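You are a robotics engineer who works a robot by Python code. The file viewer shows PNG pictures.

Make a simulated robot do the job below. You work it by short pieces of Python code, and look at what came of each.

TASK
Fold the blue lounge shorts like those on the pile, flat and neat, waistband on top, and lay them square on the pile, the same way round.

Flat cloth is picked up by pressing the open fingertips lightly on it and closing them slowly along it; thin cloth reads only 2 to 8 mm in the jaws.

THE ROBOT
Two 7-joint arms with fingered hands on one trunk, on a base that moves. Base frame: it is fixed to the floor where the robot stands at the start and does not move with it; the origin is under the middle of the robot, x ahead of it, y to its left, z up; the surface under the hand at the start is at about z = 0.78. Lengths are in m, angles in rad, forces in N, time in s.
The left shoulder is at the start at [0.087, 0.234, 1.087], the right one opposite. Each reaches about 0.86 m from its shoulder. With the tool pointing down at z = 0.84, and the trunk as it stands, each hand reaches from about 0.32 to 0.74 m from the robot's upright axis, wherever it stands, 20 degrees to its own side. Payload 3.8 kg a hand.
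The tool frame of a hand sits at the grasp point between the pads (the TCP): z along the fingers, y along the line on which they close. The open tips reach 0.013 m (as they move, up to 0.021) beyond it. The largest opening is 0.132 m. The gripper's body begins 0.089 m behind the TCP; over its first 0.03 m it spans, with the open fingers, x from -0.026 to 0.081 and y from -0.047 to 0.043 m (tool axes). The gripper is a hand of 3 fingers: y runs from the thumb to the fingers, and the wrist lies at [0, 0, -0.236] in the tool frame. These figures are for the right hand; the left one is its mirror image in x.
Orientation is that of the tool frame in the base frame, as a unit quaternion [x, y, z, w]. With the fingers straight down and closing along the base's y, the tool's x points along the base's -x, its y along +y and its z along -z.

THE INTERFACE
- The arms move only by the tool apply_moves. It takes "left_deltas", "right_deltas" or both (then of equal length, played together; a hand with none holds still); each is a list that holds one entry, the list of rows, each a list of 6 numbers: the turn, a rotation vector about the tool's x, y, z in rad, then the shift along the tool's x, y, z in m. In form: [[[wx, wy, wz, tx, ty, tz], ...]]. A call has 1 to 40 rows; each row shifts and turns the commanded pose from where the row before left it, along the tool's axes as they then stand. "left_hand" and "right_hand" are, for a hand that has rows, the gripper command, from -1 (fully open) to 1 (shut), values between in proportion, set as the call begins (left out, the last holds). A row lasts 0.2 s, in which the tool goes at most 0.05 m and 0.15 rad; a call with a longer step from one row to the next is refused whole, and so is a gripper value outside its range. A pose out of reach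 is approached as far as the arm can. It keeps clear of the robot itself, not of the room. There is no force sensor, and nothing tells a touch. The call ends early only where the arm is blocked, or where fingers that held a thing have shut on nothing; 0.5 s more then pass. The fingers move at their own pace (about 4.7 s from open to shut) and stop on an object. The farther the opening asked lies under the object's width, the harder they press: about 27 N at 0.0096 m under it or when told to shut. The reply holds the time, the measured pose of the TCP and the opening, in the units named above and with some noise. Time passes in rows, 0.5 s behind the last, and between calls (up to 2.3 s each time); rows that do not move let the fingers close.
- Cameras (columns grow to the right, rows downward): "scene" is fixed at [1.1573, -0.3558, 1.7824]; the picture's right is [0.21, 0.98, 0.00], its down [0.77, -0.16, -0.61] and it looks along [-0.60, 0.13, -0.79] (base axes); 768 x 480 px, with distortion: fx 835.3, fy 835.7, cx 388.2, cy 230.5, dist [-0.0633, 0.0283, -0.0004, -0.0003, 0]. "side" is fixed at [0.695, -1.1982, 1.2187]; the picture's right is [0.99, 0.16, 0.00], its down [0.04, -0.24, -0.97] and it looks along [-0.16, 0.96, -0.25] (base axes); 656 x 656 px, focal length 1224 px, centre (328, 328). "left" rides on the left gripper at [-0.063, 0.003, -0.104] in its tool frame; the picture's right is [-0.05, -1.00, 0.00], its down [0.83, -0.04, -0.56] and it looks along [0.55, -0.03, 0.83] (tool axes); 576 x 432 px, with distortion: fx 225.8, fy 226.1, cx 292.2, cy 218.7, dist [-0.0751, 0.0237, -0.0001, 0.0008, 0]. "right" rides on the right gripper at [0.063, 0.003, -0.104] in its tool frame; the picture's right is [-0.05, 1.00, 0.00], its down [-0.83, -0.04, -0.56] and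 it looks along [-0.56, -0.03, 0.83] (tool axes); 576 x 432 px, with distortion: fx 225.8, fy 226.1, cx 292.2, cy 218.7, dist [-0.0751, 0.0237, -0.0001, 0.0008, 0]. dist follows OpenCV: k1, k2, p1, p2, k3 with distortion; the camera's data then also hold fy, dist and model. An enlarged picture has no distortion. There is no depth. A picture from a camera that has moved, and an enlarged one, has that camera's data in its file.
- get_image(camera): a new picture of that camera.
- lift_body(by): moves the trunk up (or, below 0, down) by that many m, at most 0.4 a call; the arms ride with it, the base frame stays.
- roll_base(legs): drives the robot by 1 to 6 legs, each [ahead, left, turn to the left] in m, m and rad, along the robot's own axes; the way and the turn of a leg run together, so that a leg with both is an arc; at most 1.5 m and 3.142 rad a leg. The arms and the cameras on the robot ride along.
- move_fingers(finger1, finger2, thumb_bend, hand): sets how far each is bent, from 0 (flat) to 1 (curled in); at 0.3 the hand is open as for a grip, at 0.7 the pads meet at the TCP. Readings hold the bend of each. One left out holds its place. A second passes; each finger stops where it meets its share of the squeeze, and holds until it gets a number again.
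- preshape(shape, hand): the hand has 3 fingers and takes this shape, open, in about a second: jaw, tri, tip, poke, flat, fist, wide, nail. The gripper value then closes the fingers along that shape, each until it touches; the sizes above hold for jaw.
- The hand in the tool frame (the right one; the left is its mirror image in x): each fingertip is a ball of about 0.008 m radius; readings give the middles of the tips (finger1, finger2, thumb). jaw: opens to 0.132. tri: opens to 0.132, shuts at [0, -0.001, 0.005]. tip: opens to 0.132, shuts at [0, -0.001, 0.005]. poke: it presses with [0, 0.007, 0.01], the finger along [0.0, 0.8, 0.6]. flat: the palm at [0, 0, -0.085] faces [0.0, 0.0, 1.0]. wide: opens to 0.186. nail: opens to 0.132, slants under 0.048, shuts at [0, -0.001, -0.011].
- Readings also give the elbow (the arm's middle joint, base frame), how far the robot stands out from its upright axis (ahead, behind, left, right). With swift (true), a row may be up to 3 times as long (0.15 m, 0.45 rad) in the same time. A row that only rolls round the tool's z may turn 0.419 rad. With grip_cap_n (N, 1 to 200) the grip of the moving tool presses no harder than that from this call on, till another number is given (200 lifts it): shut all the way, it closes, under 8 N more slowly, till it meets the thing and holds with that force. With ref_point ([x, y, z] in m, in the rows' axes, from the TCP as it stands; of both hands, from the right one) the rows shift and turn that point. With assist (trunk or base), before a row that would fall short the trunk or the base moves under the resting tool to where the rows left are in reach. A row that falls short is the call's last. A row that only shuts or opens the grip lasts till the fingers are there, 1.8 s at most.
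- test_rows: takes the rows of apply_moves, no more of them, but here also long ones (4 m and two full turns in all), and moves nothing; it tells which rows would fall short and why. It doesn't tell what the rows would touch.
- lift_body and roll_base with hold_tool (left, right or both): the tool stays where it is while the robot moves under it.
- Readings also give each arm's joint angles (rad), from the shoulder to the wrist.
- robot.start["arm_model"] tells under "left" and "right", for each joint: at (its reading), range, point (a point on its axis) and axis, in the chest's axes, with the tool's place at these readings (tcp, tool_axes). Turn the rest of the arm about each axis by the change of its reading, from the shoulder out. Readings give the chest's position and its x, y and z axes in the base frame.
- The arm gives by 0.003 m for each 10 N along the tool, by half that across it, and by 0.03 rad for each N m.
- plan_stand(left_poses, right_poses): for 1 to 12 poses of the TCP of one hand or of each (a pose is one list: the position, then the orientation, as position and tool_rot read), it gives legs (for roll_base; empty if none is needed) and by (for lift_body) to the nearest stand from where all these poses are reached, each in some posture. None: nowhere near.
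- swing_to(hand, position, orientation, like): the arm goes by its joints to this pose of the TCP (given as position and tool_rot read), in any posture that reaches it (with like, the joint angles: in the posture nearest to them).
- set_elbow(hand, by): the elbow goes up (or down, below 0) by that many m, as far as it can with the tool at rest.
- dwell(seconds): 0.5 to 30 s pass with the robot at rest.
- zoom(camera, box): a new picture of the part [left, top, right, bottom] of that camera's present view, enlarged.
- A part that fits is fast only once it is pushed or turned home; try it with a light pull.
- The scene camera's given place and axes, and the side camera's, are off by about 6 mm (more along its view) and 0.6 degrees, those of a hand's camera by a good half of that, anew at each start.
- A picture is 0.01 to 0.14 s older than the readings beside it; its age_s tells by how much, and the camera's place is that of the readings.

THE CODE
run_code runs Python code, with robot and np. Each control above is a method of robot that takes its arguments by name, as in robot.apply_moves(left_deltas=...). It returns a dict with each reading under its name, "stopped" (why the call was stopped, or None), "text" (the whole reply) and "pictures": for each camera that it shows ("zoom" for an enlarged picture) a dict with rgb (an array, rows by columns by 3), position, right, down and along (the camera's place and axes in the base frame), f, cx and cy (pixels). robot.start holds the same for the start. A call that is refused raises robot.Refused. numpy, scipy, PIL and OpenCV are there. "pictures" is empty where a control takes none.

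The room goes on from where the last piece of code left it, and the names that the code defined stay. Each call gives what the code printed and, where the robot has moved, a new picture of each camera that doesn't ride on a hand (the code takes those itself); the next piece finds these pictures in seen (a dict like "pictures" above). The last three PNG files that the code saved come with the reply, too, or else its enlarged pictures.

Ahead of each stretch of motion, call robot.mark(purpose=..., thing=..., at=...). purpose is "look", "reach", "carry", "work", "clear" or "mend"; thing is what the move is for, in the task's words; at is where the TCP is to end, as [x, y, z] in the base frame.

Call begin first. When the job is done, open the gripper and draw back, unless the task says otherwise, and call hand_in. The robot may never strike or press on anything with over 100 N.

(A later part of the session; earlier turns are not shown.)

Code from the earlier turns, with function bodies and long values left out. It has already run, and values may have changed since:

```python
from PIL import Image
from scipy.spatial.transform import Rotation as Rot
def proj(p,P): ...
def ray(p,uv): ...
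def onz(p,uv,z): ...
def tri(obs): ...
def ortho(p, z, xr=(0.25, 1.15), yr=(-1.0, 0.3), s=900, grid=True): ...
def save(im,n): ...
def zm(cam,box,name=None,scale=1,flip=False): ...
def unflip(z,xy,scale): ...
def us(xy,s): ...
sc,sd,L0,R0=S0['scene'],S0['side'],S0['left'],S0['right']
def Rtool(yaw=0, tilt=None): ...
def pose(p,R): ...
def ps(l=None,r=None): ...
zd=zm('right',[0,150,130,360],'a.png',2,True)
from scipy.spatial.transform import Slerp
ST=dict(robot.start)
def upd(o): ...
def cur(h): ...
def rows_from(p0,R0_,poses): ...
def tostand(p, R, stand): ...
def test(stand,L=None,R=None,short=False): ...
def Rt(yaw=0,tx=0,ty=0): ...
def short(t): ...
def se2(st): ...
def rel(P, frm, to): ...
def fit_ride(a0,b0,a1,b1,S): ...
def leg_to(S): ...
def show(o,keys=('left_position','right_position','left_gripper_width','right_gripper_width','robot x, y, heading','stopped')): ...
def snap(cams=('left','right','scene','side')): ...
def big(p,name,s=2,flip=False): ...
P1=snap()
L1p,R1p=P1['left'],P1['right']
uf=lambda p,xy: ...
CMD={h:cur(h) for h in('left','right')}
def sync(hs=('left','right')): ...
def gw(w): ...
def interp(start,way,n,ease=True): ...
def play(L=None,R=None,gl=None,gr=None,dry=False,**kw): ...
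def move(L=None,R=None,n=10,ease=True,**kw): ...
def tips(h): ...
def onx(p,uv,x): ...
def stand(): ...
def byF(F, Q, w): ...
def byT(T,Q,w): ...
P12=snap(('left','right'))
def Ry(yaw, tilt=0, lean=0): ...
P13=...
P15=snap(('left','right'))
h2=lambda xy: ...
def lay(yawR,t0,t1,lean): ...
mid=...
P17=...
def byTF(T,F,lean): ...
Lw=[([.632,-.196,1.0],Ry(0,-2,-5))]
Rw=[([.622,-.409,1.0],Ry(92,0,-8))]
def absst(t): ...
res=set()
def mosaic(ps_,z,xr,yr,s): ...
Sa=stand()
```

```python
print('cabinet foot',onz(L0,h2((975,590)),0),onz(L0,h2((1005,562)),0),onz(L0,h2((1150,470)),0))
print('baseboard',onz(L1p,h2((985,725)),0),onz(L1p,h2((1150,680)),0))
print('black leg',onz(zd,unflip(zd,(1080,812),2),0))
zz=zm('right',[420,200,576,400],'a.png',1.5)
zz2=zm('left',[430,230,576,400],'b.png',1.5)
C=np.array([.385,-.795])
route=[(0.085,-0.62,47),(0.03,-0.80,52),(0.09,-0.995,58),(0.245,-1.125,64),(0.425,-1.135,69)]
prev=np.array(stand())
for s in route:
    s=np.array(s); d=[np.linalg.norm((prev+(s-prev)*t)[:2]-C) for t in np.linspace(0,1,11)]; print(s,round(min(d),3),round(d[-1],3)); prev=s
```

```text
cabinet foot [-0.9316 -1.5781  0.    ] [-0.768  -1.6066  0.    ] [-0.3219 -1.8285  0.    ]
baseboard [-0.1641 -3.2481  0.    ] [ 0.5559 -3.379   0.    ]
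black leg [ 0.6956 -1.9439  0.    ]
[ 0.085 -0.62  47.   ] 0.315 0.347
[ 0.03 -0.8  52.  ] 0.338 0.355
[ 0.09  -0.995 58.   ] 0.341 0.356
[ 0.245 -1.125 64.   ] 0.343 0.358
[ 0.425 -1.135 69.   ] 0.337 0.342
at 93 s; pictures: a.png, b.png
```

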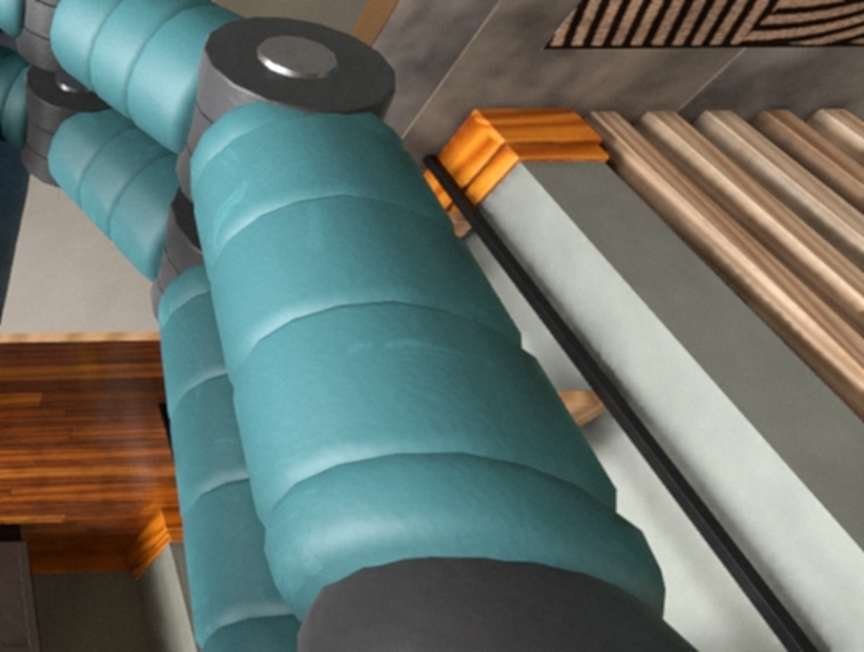

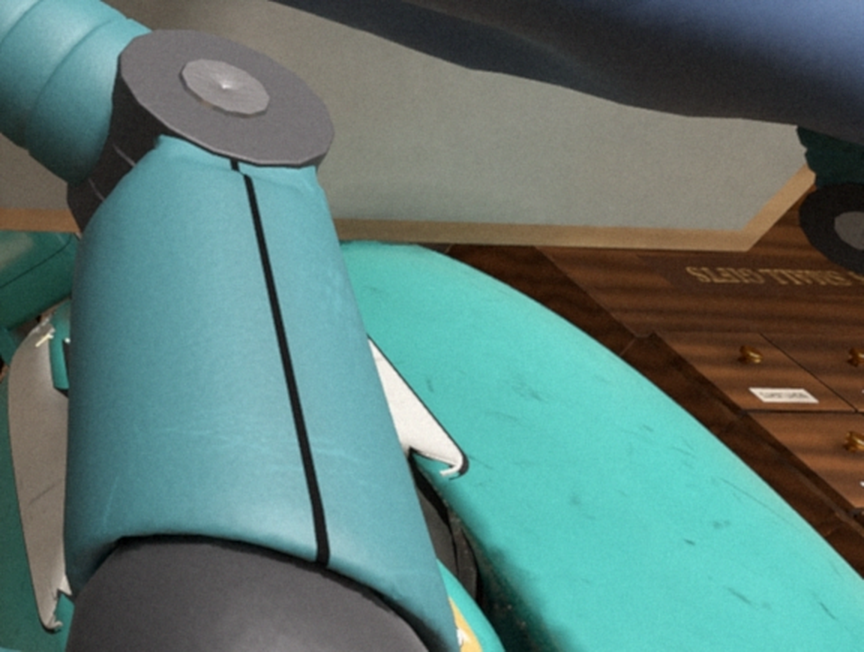

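```python
def pair(l0,r0,l1,r1,n,zfirst=0.0):
    m0,m1=(l0[0]+r0[0])/2,(l1[0]+r1[0])/2; d0,d1=r0[0]-l0[0],r1[0]-l1[0]
    a0,a1=np.arctan2(d0[1],d0[0]),np.arctan2(d1[1],d1[0]); da=(a1-a0+np.pi)%(2*np.pi)-np.pi
    L=[];R=[]
    for i in range(1,n+1):
        t=i/n; s=0.4*t+0.6*(0.5-0.5*np.cos(np.pi*t)); sz=(1-zfirst)*s+zfirst*(1-(1-t)**3)
        m=m0+(m1-m0)*[s,s,sz]; h=np.hypot(*d0[:2])*(1-s)+np.hypot(*d1[:2])*s; a=a0+da*s
        d=np.array([h*np.cos(a),h*np.sin(a),d0[2]*(1-s)+d1[2]*s])
        L.append((m-d/2,Slerp([0,1],Rot.concatenate([l0[1],l1[1]]))(s))); R.append((m+d/2,Slerp([0,1],Rot.concatenate([r0[1],r1[1]]))(s)))
    return L,R
Sp=(0.425,-1.135,69); Sa=stand()
arr=lambda P:(np.array(P[0],float),P[1])
l1=arr(rel([([.682,-.515,1.10],Rt(90,35,0))],Sp,Sa)[0]); r1=arr(rel([([.895,-.523,1.10],Rt(180,35,3))],Sp,Sa)[0])
print(l1[0],r1[0])
L,R=pair(CMD['left'],CMD['right'],l1,r1,20,0.6)
if play(L,R,dry=True):
    o=play(L,R)
    P23=snap(('left','right'))
    big(P23['left'],'a.png');big(P23['right'],'b.png')
    print(o['text'])
```

```text
[ 0.6934 -0.081   1.1   ] [ 0.8838 -0.1768  1.1   ]
every row is in reach
left [ 0.6926 -0.0816  1.0993] err [-0.777 -0.57  -0.7  ] rot [-0.2  0.2 -0.2] w 0.0051 [[-0.0117, 0.0033, 0.0049], [0.0117, 0.0011, 0.0042], [0.0, -0.0164, 0.003]]
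right [ 0.8832 -0.1767  1.0997] err [-0.617   0.0672 -0.3   ] rot [ 0.1 -0.1 -0.2] w 0.0061 [[0.0116, 0.0066, 0.0027], [-0.011, 0.0083, 0.006], [0.0002, -0.0082, 0.0028]]
time_s: 97.4
left_position: [0.6926, -0.0816, 1.0993]
left_tool_rot: [-0.514, 0.804, 0.162, 0.251]
left_gripper_width: 0.0051
left_shape: jaw
left_bend: [0.72, 0.73, 0.64]
left_fingertips: [[-0.0117, 0.0033, 0.0049], [0.0117, 0.0011, 0.0042], [0.0, -0.0164, 0.003]]
left_joint angles: [2.464, 0.429, -1.442, 0.894, -1.765, 1.623, -0.255]
left_elbow: [0.348, -0.1589, 1.226]
right_position: [0.8832, -0.1767, 1.0997]
right_tool_rot: [0.931, -0.204, 0.04, -0.3]
right_gripper_width: 0.0061
right_shape: jaw
right_bend: [0.71, 0.7, 0.69]
right_fingertips: [[0.0116, 0.0066, 0.0027], [-0.011, 0.0083, 0.006], [0.0002, -0.0082, 0.0028]]
right_joint angles: [2.306, 1.07, -1.473, 1.0, -1.299, 1.211, 0.089]
right_elbow: [0.713, -0.5652, 1.209]
left joints allow a turn about the tool's z of: [2.618, -3.316]
right joints allow a turn about the tool's z of: [2.967, -2.967]
trunk travel left (down, up): [-0.378, 0.104]
robot x, y, heading: [0.2021, -0.5382, 0.776]
stands out: [0.77, 0.28, 0.3, 0.45]
chest position: [0.2279, -0.5123, 1.0778]
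chest axes: [[0.641, 0.6256, -0.4448], [-0.6985, 0.7156, 0.0], [0.3183, 0.3107, 0.8956]]
at 98 s; pictures: scene, side, a.png, b.png
```

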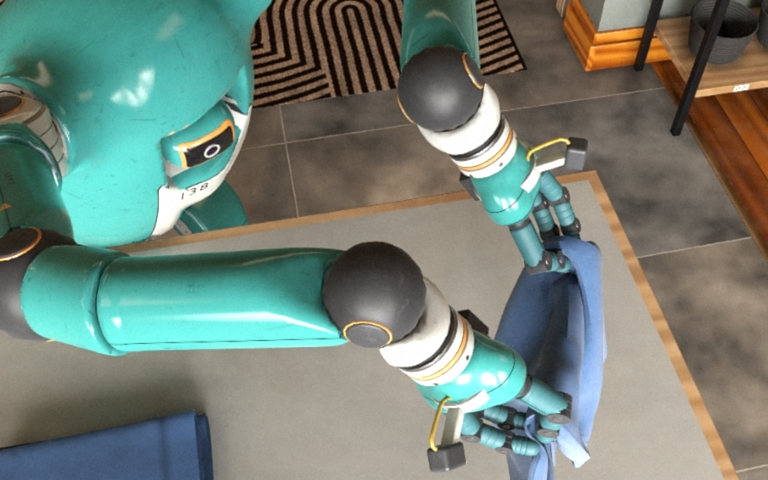

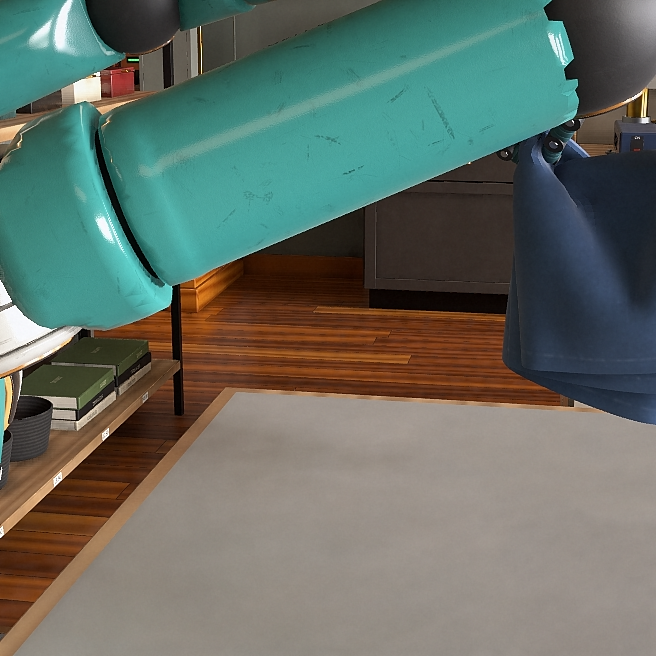

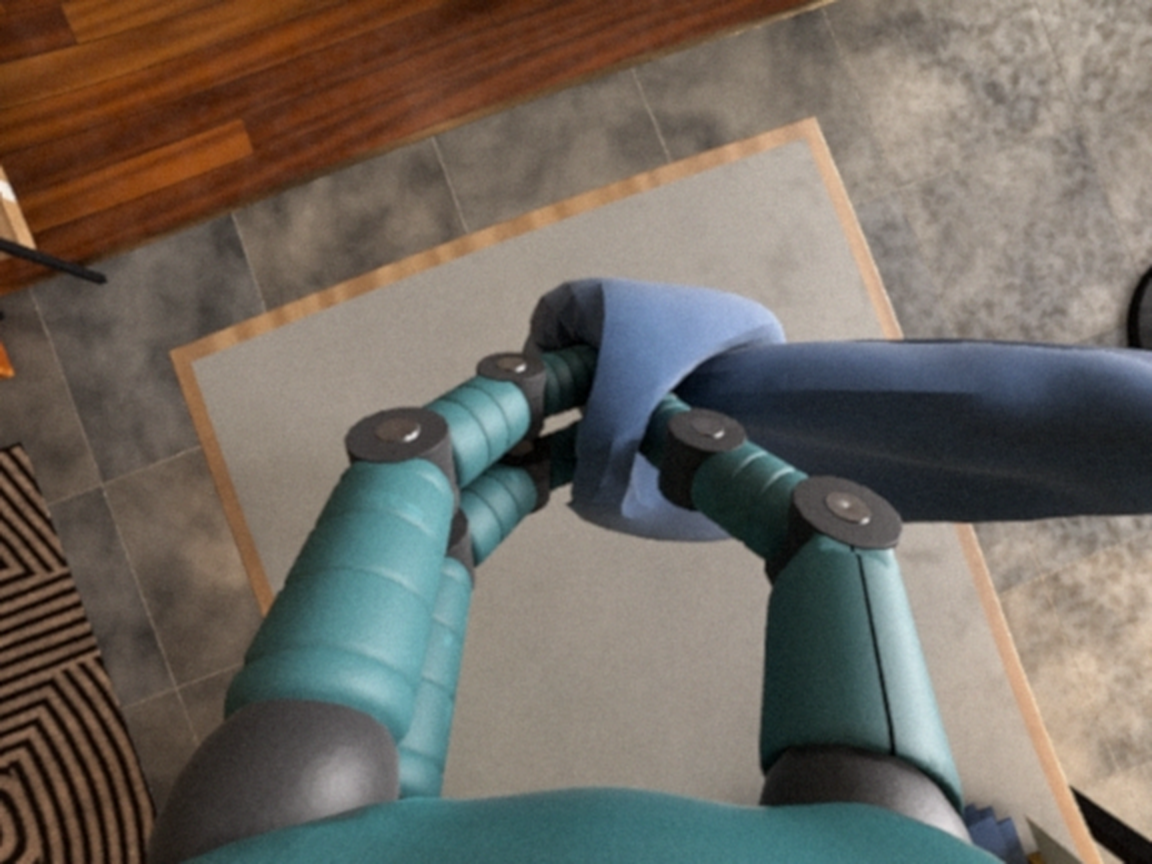

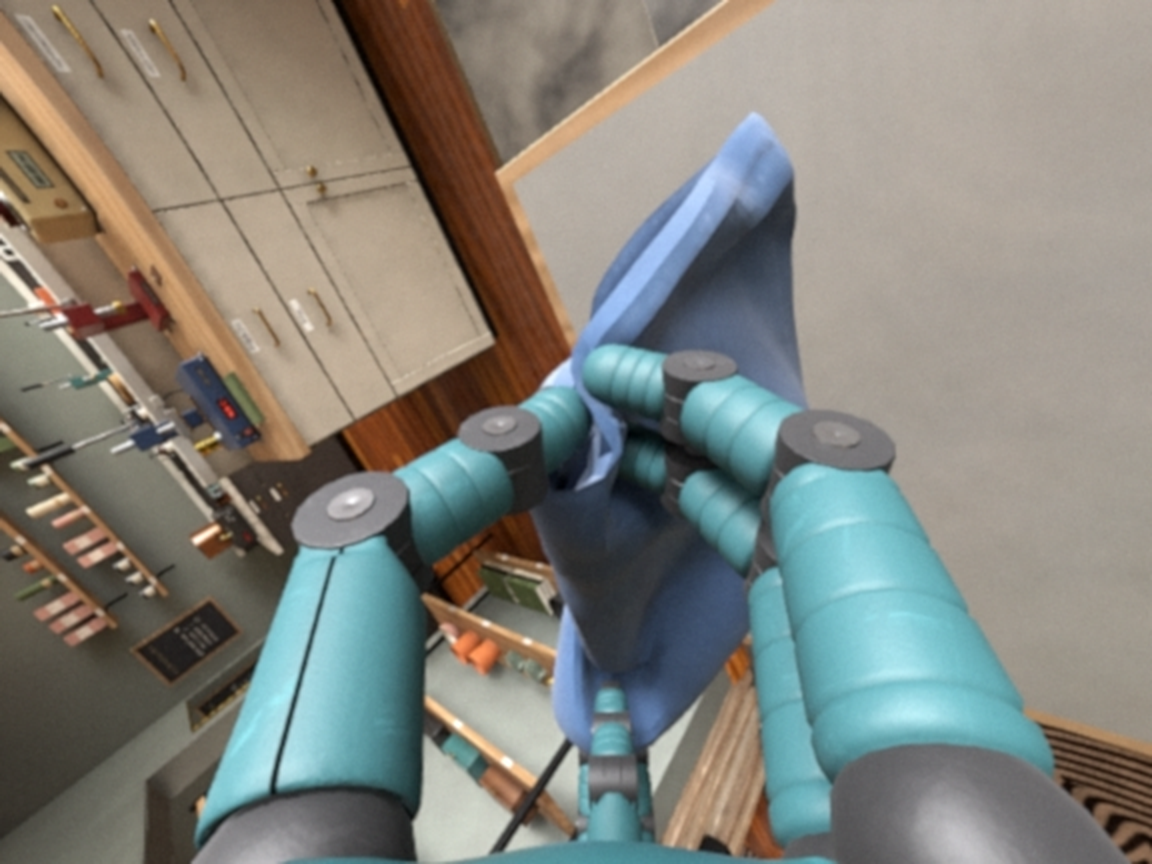

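```python
zs=zm('side',[460,100,656,440],'c.png',1.4)
def legs_to(route):
    x,y,th=ST['robot x, y, heading']; out=[]
    for S in route:
        d=np.array([S[0]-x,S[1]-y]); dth=np.radians(S[2])-th; a=-(th+dth/2)
        k=1 if abs(dth)<1e-6 else (dth/2)/np.sin(dth/2)
        v=np.array([[np.cos(a),-np.sin(a)],[np.sin(a),np.cos(a)]])@d*k
        out.append([float(v[0]),float(v[1]),float(dth)]); x,y,th=S[0],S[1],np.radians(S[2])
    return out
robot.mark(purpose='carry',thing='the folded shorts, to the pile',at=[0.79,-0.52,1.10])
lg=legs_to(route);print(np.round(lg,3))
o=upd(robot.roll_base(legs=lg));show(o);sync()
P24=snap(('left','right'))
big(P24['left'],'a.png');big(P24['right'],'b.png')
```

```text
[[-0.14   0.027  0.044]
 [-0.173 -0.075  0.087]
 [-0.125 -0.161  0.105]
 [-0.039 -0.199  0.105]
 [ 0.063 -0.169  0.087]]
{'left_position': [0.6834, -0.5117, 1.0993], 'right_position': [0.8963, -0.5191, 1.1004], 'left_gripper_width': 0.0051, 'right_gripper_width': 0.0061, 'robot x, y, heading': [0.4302, -1.1329, 1.198], 'stopped': None}
at 107 s; pictures: scene, side, c.png, a.png, b.png
```

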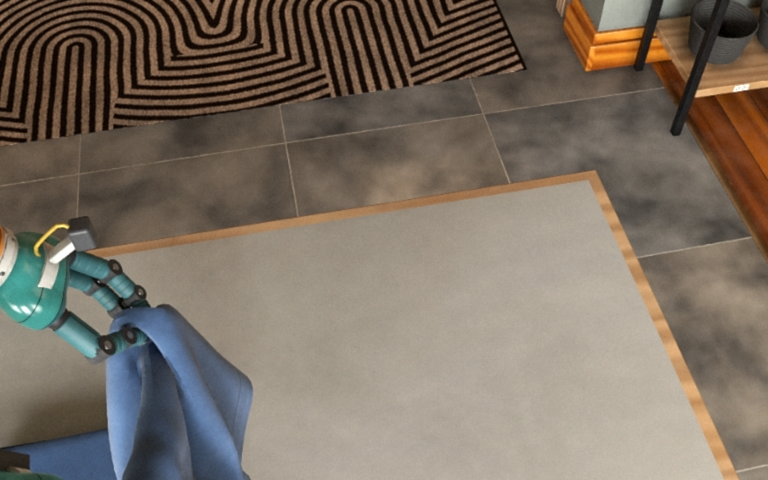

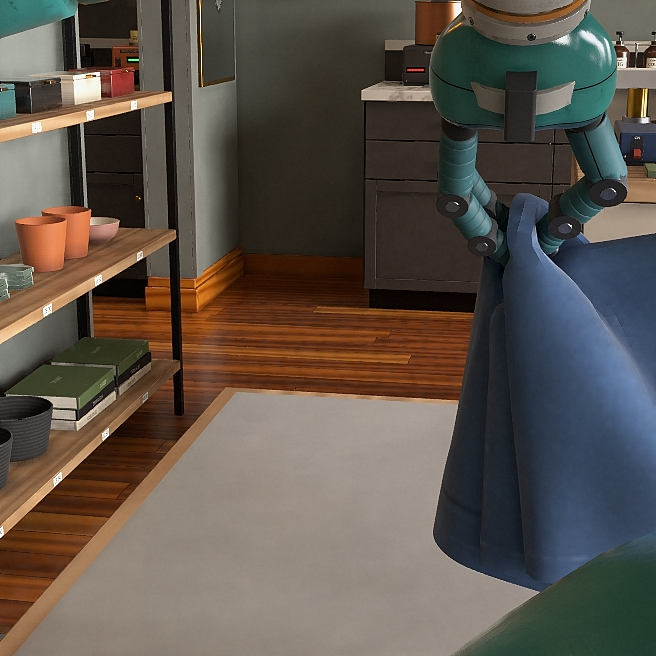

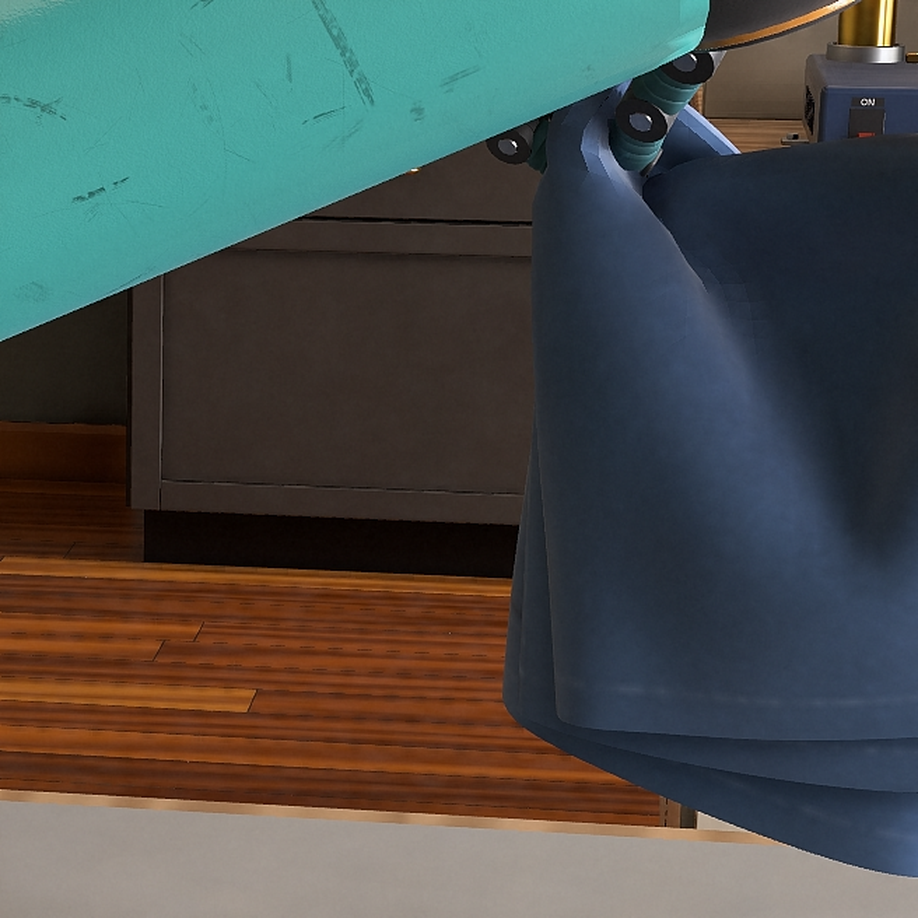

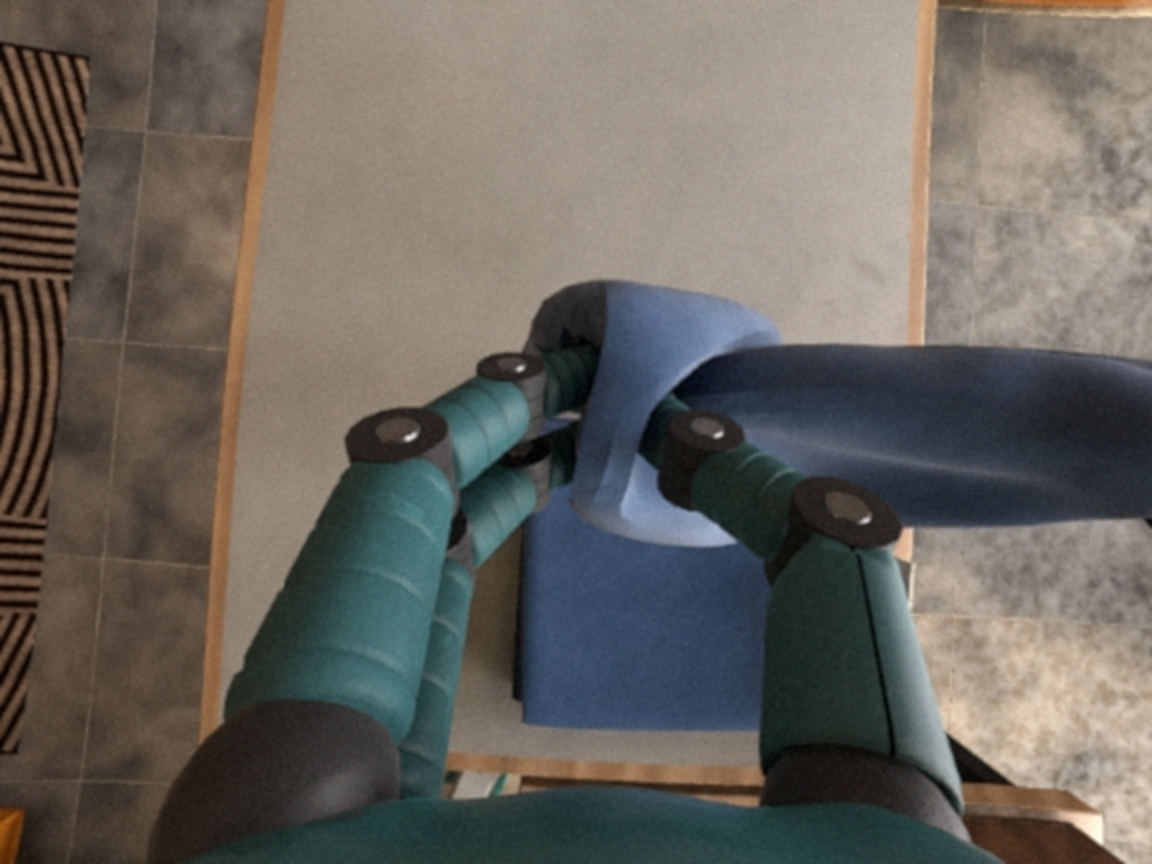

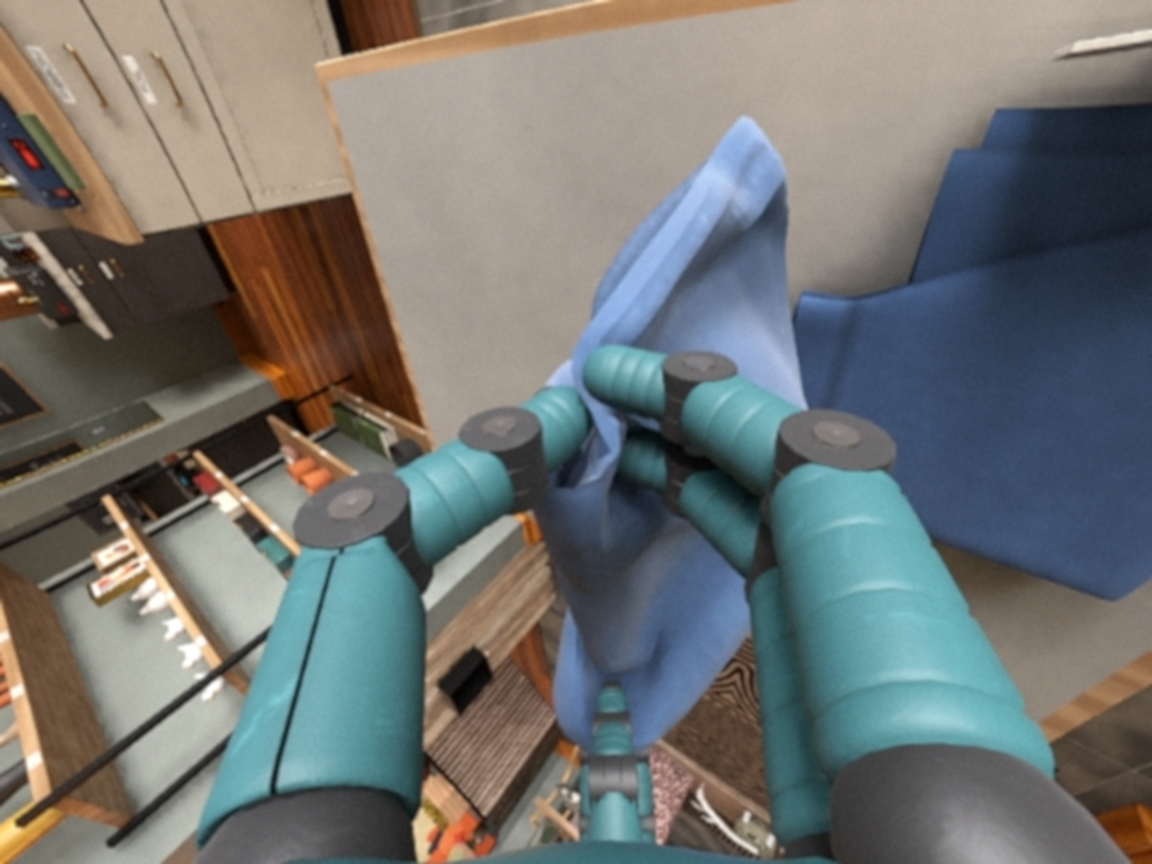

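```python
print(cur('left'),cur('right'))
print(ST.keys())
```

```text
(array([ 0.6834, -0.5117,  1.0993]), Rotation.from_matrix(array([[ 0.0045, -1.    ,  0.0001],
                            [-0.8194, -0.0036,  0.5732],
                            [-0.5732, -0.0026, -0.8194]]))) (array([ 0.8963, -0.5191,  1.1004]), Rotation.from_matrix(array([[ 0.9988, -0.0145, -0.0457],
                            [ 0.0145, -0.8176,  0.5756],
                            [-0.0457, -0.5756, -0.8164]])))
dict_keys(['stopped', 'text', 'time_s', 'left_position', 'left_tool_rot', 'left_gripper_width', 'left_shape', 'left_bend', 'left_fingertips', 'left_joint angles', 'left_elbow', 'right_position', 'right_tool_rot', 'right_gripper_width', 'right_shape', 'right_bend', 'right_fingertips', 'right_joint angles', 'right_elbow', 'trunk travel left (down, up)', 'robot x, y, heading', 'stands out', 'chest position', 'chest axes', 'pictures', 'arm_model', 'taken', "left joints allow a turn about the tool's z of", "right joints allow a turn about the tool's z of", 'stopped in leg 1'])
at 107 s; pictures: none, as the robot has not moved
```

```python
P25=snap()
big(P25['scene'],'a.png',1.6); big(P25['side'],'b.png',1.5)
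im=np.concatenate([P25['left']['rgb'],P25['right']['rgb']],1)
Image.fromarray(im).resize((int(im.shape[1]*1.5),int(im.shape[0]*1.5)),Image.LANCZOS).save('c.png')
for c in ('left','right'): print(c,P25[c]['position'],P25[c]['along'],P25[c]['right'],P25[c]['down'])
print(tips('left'),tips('right'))
```

```text
left [ 0.681  -0.52    1.2202] [ 0.0311  0.0212 -0.9993] [0.9985 0.0449 0.032 ] [ 0.0456 -0.9988 -0.0197]
right [ 0.9656 -0.5806  1.1798] [-0.591   0.4952 -0.6368] [-0.0692 -0.8176 -0.5716] [-0.8038 -0.2937  0.5175]
[[ 0.68   -0.4993  1.102 ]
 [ 0.6824 -0.5189  1.0891]
 [ 0.6998 -0.5099  1.0969]] [[ 0.9077 -0.5228  1.0939]
 [ 0.8849 -0.5226  1.0912]
 [ 0.8965 -0.5108  1.1028]]
at 109 s; pictures: a.png, b.png, c.png
```

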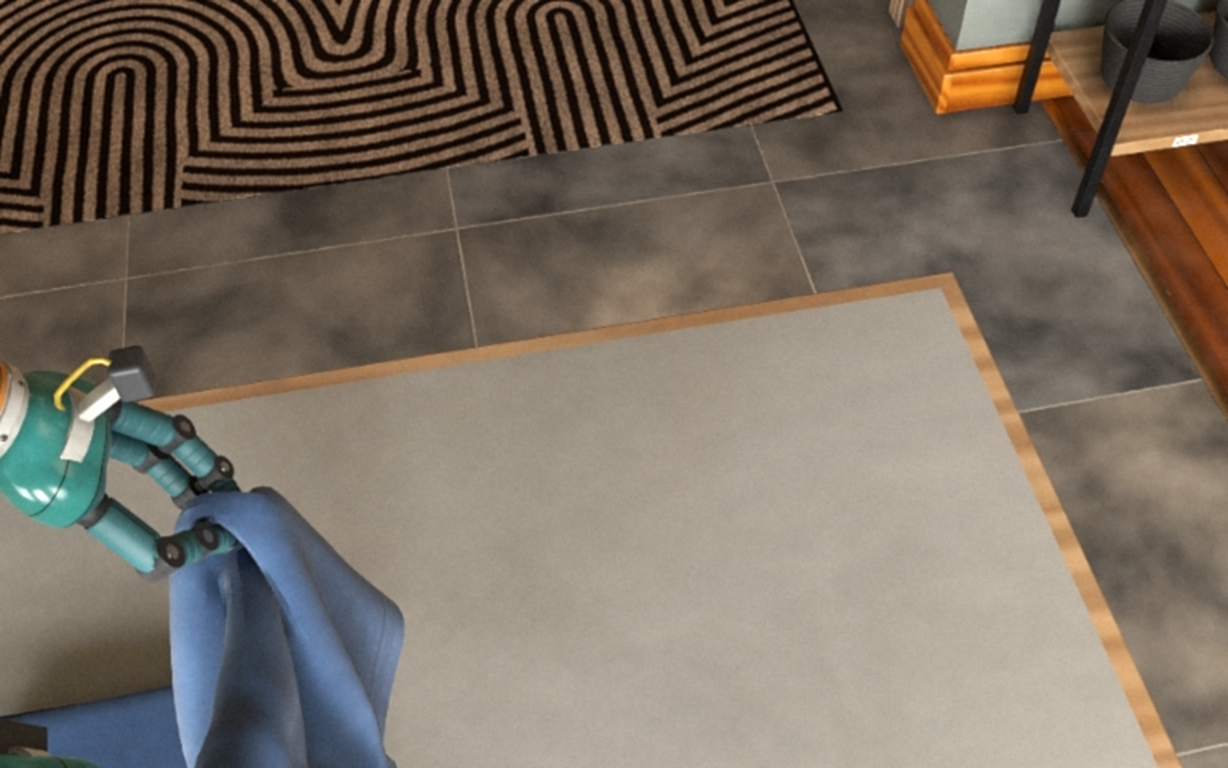

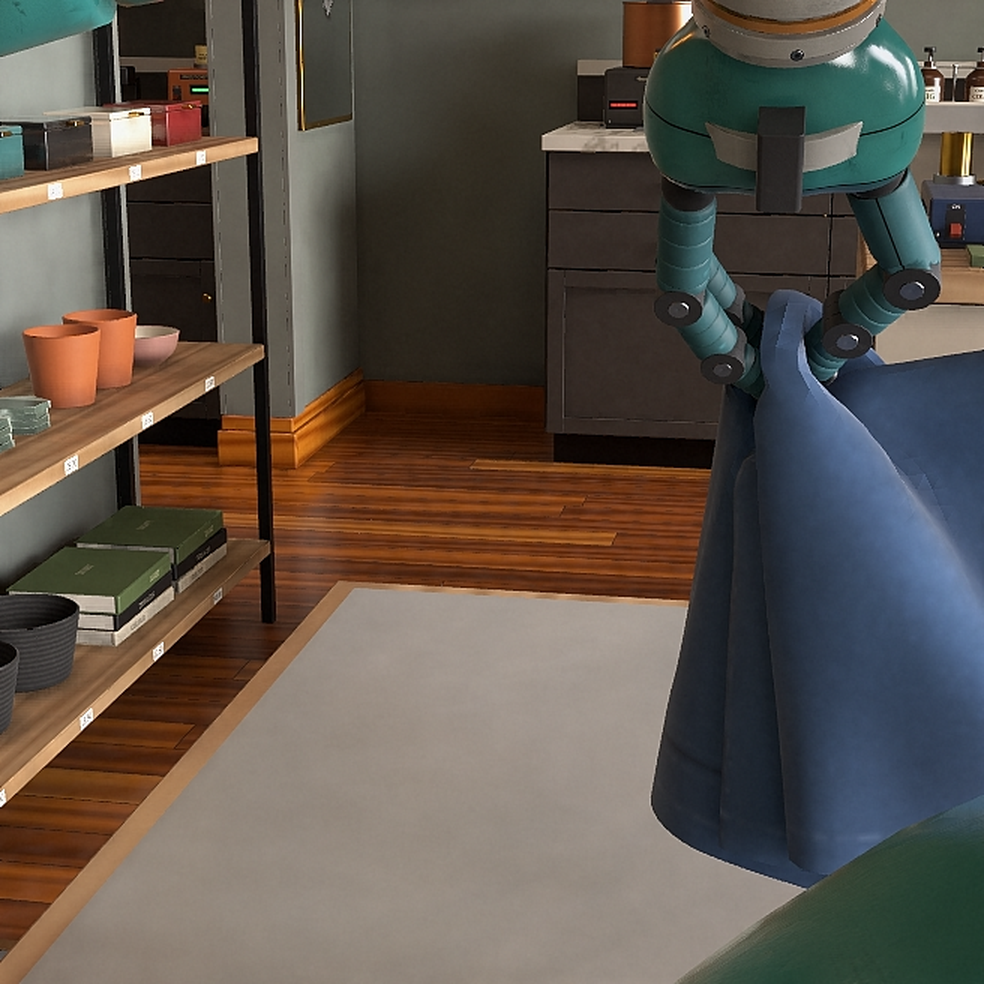

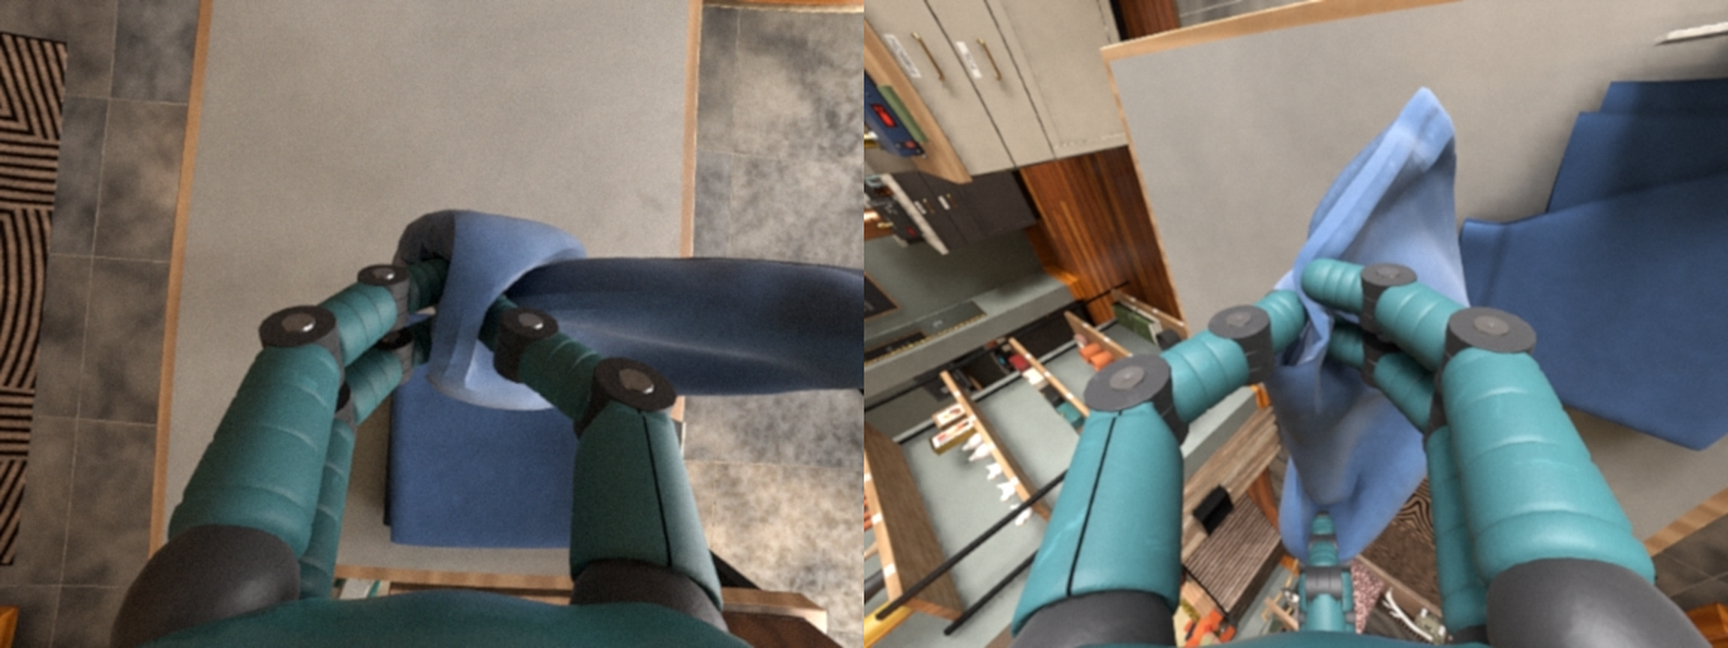

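```python
print(CMD)
def laypath(txl,tyl,txr,tyr=3):
    ys=[-0.517,-0.535,-0.555,-0.60,-0.68,-0.74,-0.775]; zs=[1.075,1.045,1.015,0.99,0.92,0.865,0.835]
    fs=[0.05,0.15,0.25,0.4,0.7,0.9,1]
    L=[((0.683,y,z),Rt(90,35+(txl-35)*f,tyl*f)) for y,z,f in zip(ys,zs,fs)]
    R=[((0.896,y-0.007,z),Rt(180,35+(txr-35)*f,tyr)) for y,z,f in zip(ys,zs,fs)]
    return L,R
for a in [(25,0,25),(35,0,35),(35,-25,35),(25,-25,25),(35,-40,45),(45,-25,45)]:
    L,R=laypath(*a); print(a); move(L,R,n=20,dry=True)
print(ST['left_joint angles'],ST['right_joint angles'],ST['left_elbow'],ST['right_elbow'],ST['chest position'])
```

```text
{'left': (array([ 0.6834, -0.5117,  1.0993]), Rotation.from_matrix(array([[ 0.0045, -1.    ,  0.0001],
                            [-0.8194, -0.0036,  0.5732],
                            [-0.5732, -0.0026, -0.8194]]))), 'right': (array([ 0.8963, -0.5191,  1.1004]), Rotation.from_matrix(array([[ 0.9988, -0.0145, -0.0457],
                            [ 0.0145, -0.8176,  0.5756],
                            [-0.0457, -0.5756, -0.8164]])))}
(25, 0, 25)
every row is in reach
(35, 0, 35)
every row is in reach
(35, -25, 35)
every row is in reach
(25, -25, 25)
every row is in reach
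(35, -40, 45)
every row is in reach
(45, -25, 45)
every row is in reach
[2.464, 0.429, -1.442, 0.895, -1.766, 1.623, -0.248] [2.306, 1.07, -1.473, 0.998, -1.297, 1.211, 0.089] [0.4031, -0.7252, 1.2259] [0.9039, -0.9419, 1.21] [0.4401, -1.097, 1.0779]
at 109 s; pictures: scene, side
```

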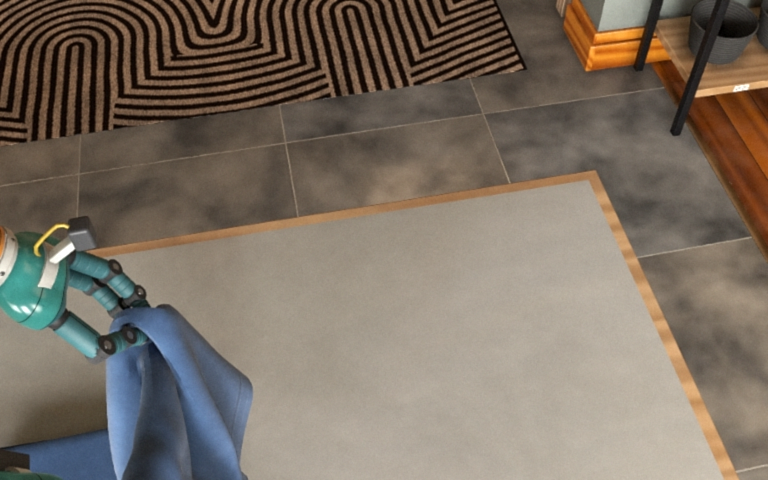

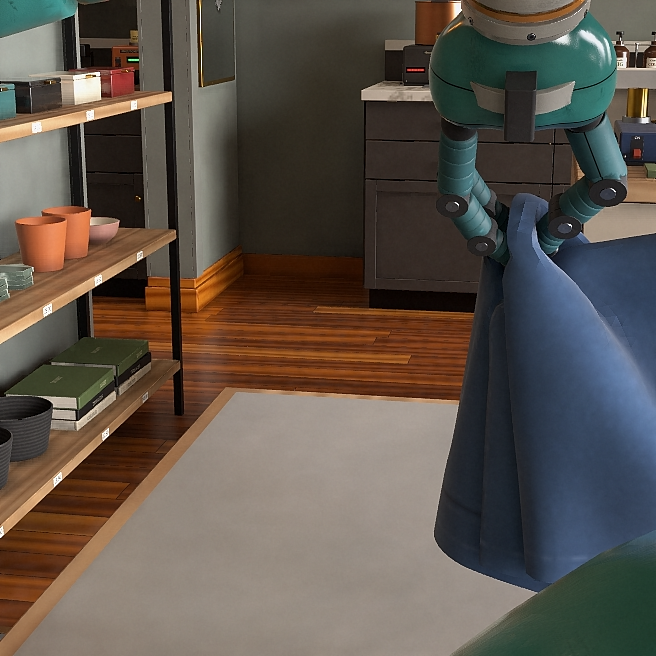

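```python
L,R=laypath(35,-25,35)
robot.mark(purpose='carry',thing='blue lounge shorts onto the pile',at=[0.683,-0.775,0.835])
move(L[:4],R[:4],n=12)
P26=snap()
def trio(P,s=1.5):
    im=np.concatenate([P['left']['rgb'],P['right']['rgb']],1)
    Image.fromarray(im).resize((int(im.shape[1]*s),int(im.shape[0]*s)),Image.LANCZOS).save('c.png')
trio(P26)
zm('scene',(0,240,384,480),'a.png',1.3)
```

```text
left [ 0.6837 -0.5998  0.9896] err [ 0.7  0.2 -0.4] rot [-0.2 -0.   0.2] w 0.0051 [[-0.0115, 0.0024, 0.0055], [0.0117, 0.0011, 0.0042], [0.0, -0.0164, 0.003]]
right [ 0.8963 -0.6072  0.9893] err [ 0.3 -0.2 -0.7] rot [-0.1 -0.  -0.2] w 0.0061 [[0.0116, 0.0066, 0.0027], [-0.011, 0.0083, 0.006], [0.0002, -0.0082, 0.0028]]
at 113 s; pictures: scene, side, c.png, a.png
```

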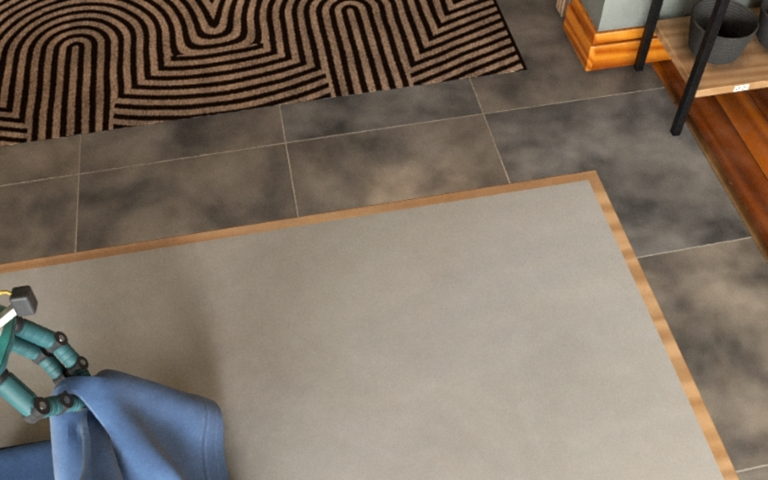

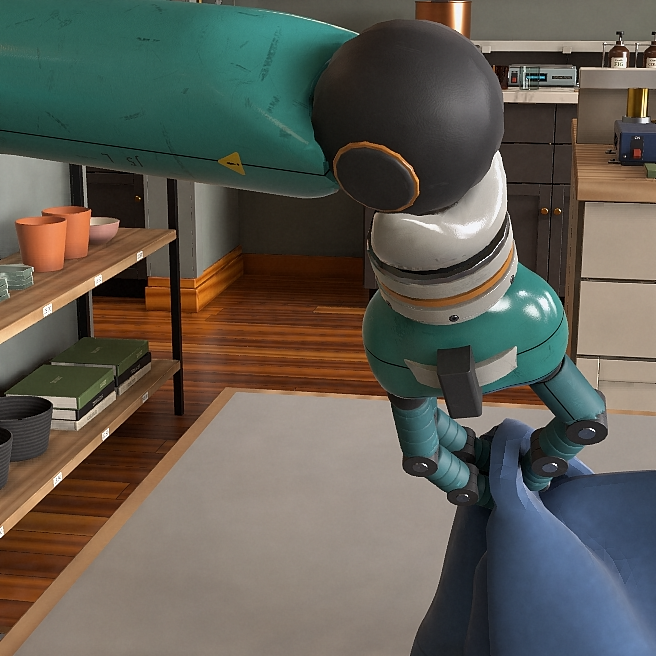

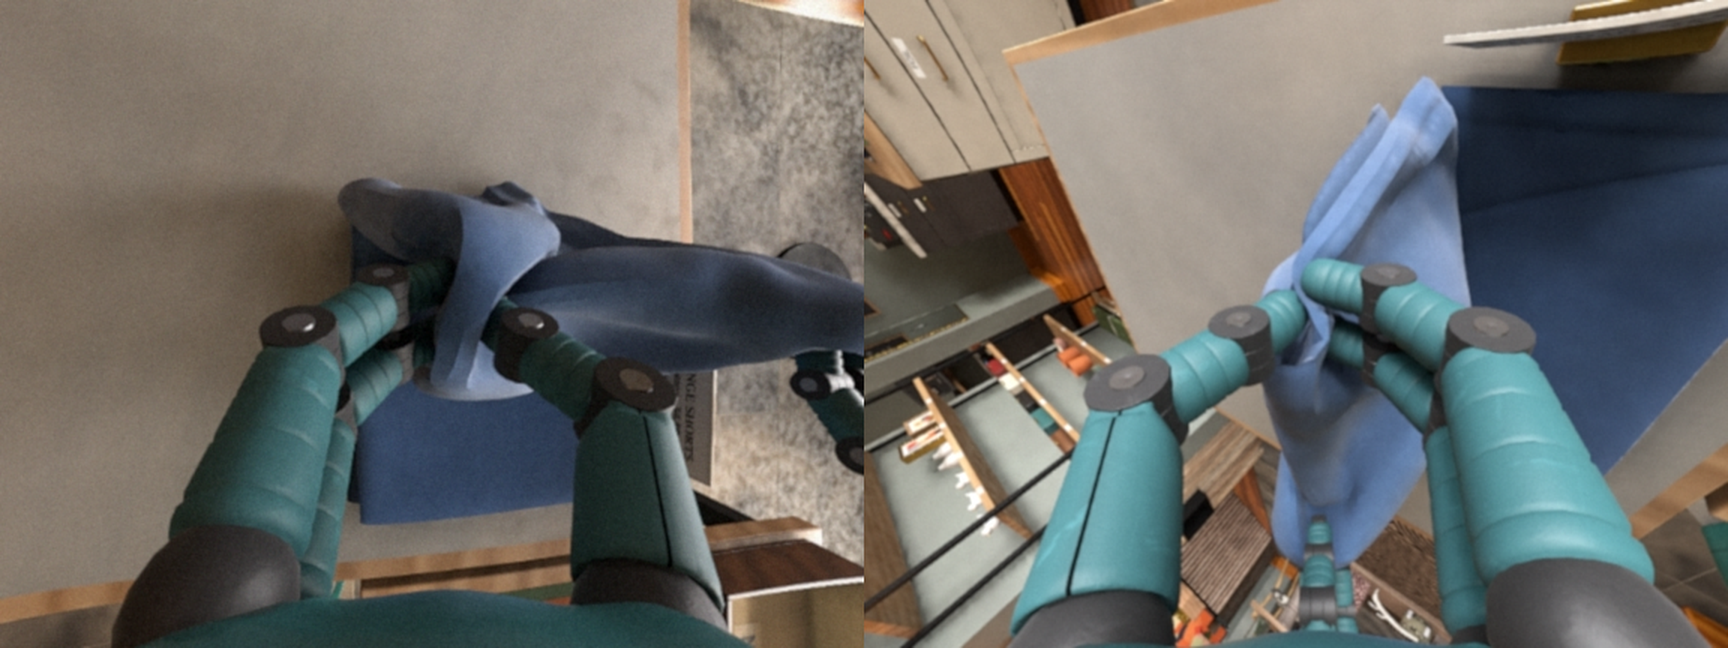

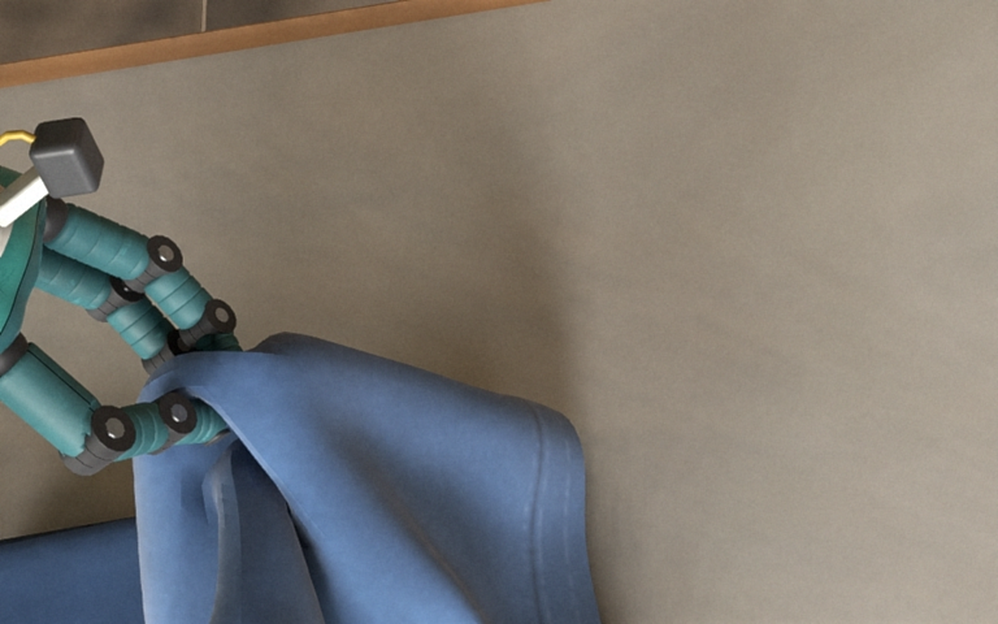

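```python
print(tri([(P26['left'],(236,121)),(P26['scene'],(218,406))]))
for z in (0.79,0.81,0.83,0.85):
    print(z,onz(P26['left'],(236,121),z),onz(P26['left'],(340,122),z),onz(P26['scene'],(218,406),z),onz(P26['scene'],(229,479),z), 'R hem',onz(P26['right'],(1427/1.5-576,78/1.5),z))
zm('left',(190,80,430,260),'a.png',1.6)
zm('right',(250,20,490,200),'b.png',1.6)
```

```text
(array([ 0.645 , -0.4704,  0.7984]), [0.0016062344773403398, 0.0016062344773403365])
0.79 [ 0.6433 -0.4654  0.79  ] [ 0.7987 -0.4545  0.79  ] [ 0.6421 -0.4723  0.79  ] [ 0.7432 -0.4679  0.79  ] R hem [ 0.9644 -0.5792  0.79  ]
0.81 [ 0.6444 -0.4743  0.81  ] [ 0.79   -0.4641  0.81  ] [ 0.6525 -0.4699  0.81  ] [ 0.7516 -0.4656  0.81  ] R hem [ 0.9645 -0.5856  0.81  ]
0.83 [ 0.6455 -0.4832  0.83  ] [ 0.7813 -0.4737  0.83  ] [ 0.6628 -0.4676  0.83  ] [ 0.7599 -0.4633  0.83  ] R hem [ 0.9645 -0.592   0.83  ]
0.85 [ 0.6465 -0.4922  0.85  ] [ 0.7726 -0.4833  0.85  ] [ 0.6732 -0.4652  0.85  ] [ 0.7683 -0.4611  0.85  ] R hem [ 0.9645 -0.5984  0.85  ]
at 113 s; pictures: a.png, b.png
```

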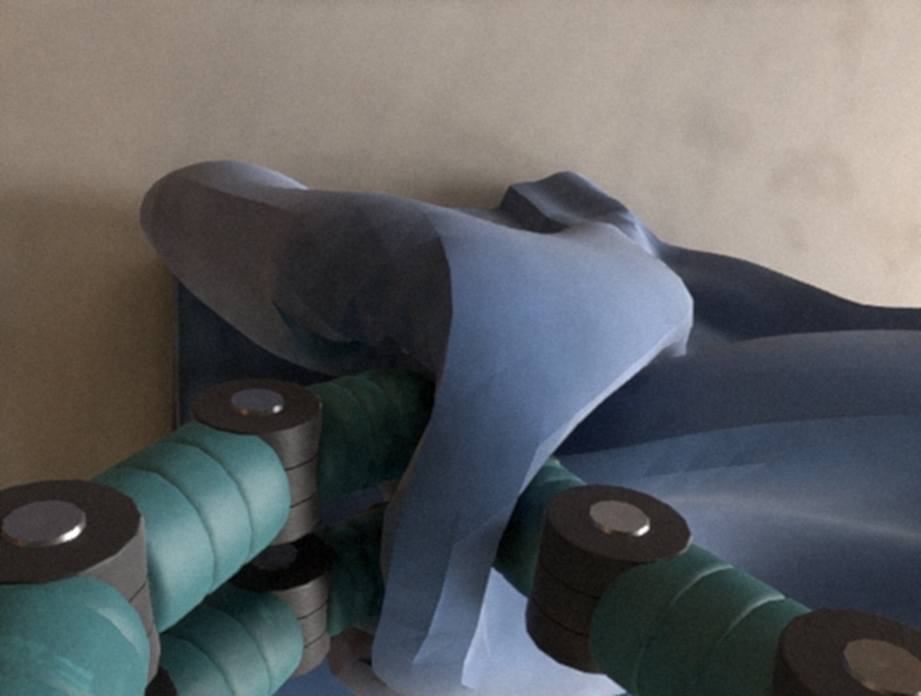

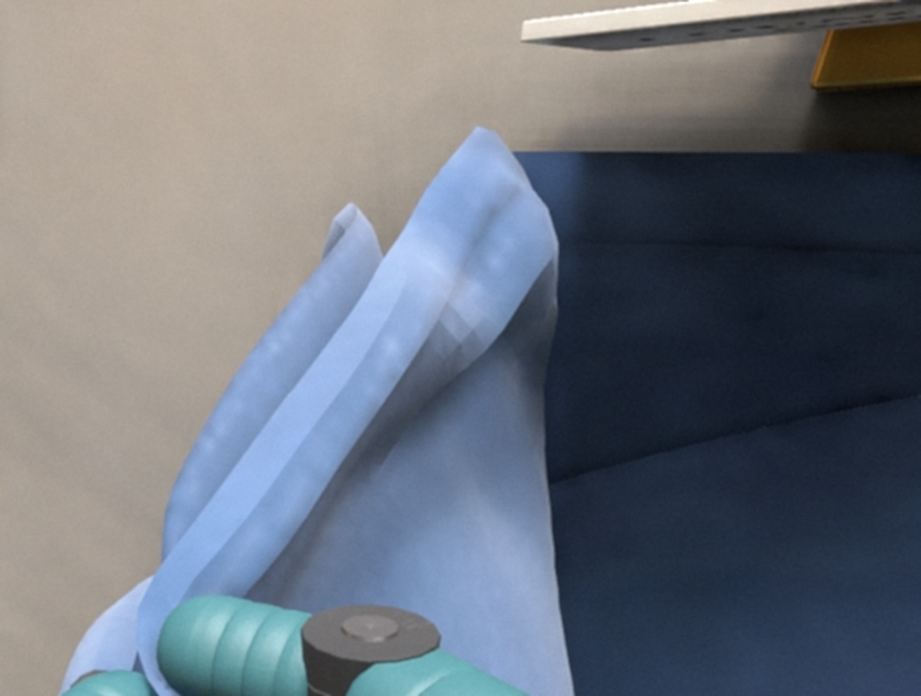

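```python
L,R=laypath(35,-25,35)
L[4]=((0.683,-0.685,0.93),L[4][1]); R[4]=((0.896,-0.692,0.93),R[4][1])
L[5]=((0.683,-0.74,0.88),L[5][1]); R[5]=((0.896,-0.745,0.88),R[5][1])
L[6]=((0.683,-0.768,0.848),L[6][1]); R[6]=((0.896,-0.772,0.848),R[6][1])
move(L[4:],R[4:],n=14)
P27=snap()
trio(P27)
zm('scene',(0,300,288,480),'a.png',1.3)
```

```text
left [ 0.684  -0.7673  0.8481] err [1.  0.7 0.1] rot [0.  0.1 0. ] w 0.0051 [[-0.012, 0.0024, 0.0043], [0.0117, 0.0011, 0.0042], [0.0, -0.0164, 0.003]]
right [ 0.8954 -0.772   0.8479] err [-0.6  0.  -0.1] rot [-0.1  0.1 -0.2] w 0.0061 [[0.0116, 0.0066, 0.0027], [-0.011, 0.0083, 0.006], [0.0002, -0.0082, 0.0028]]
at 116 s; pictures: scene, side, c.png, a.png
```

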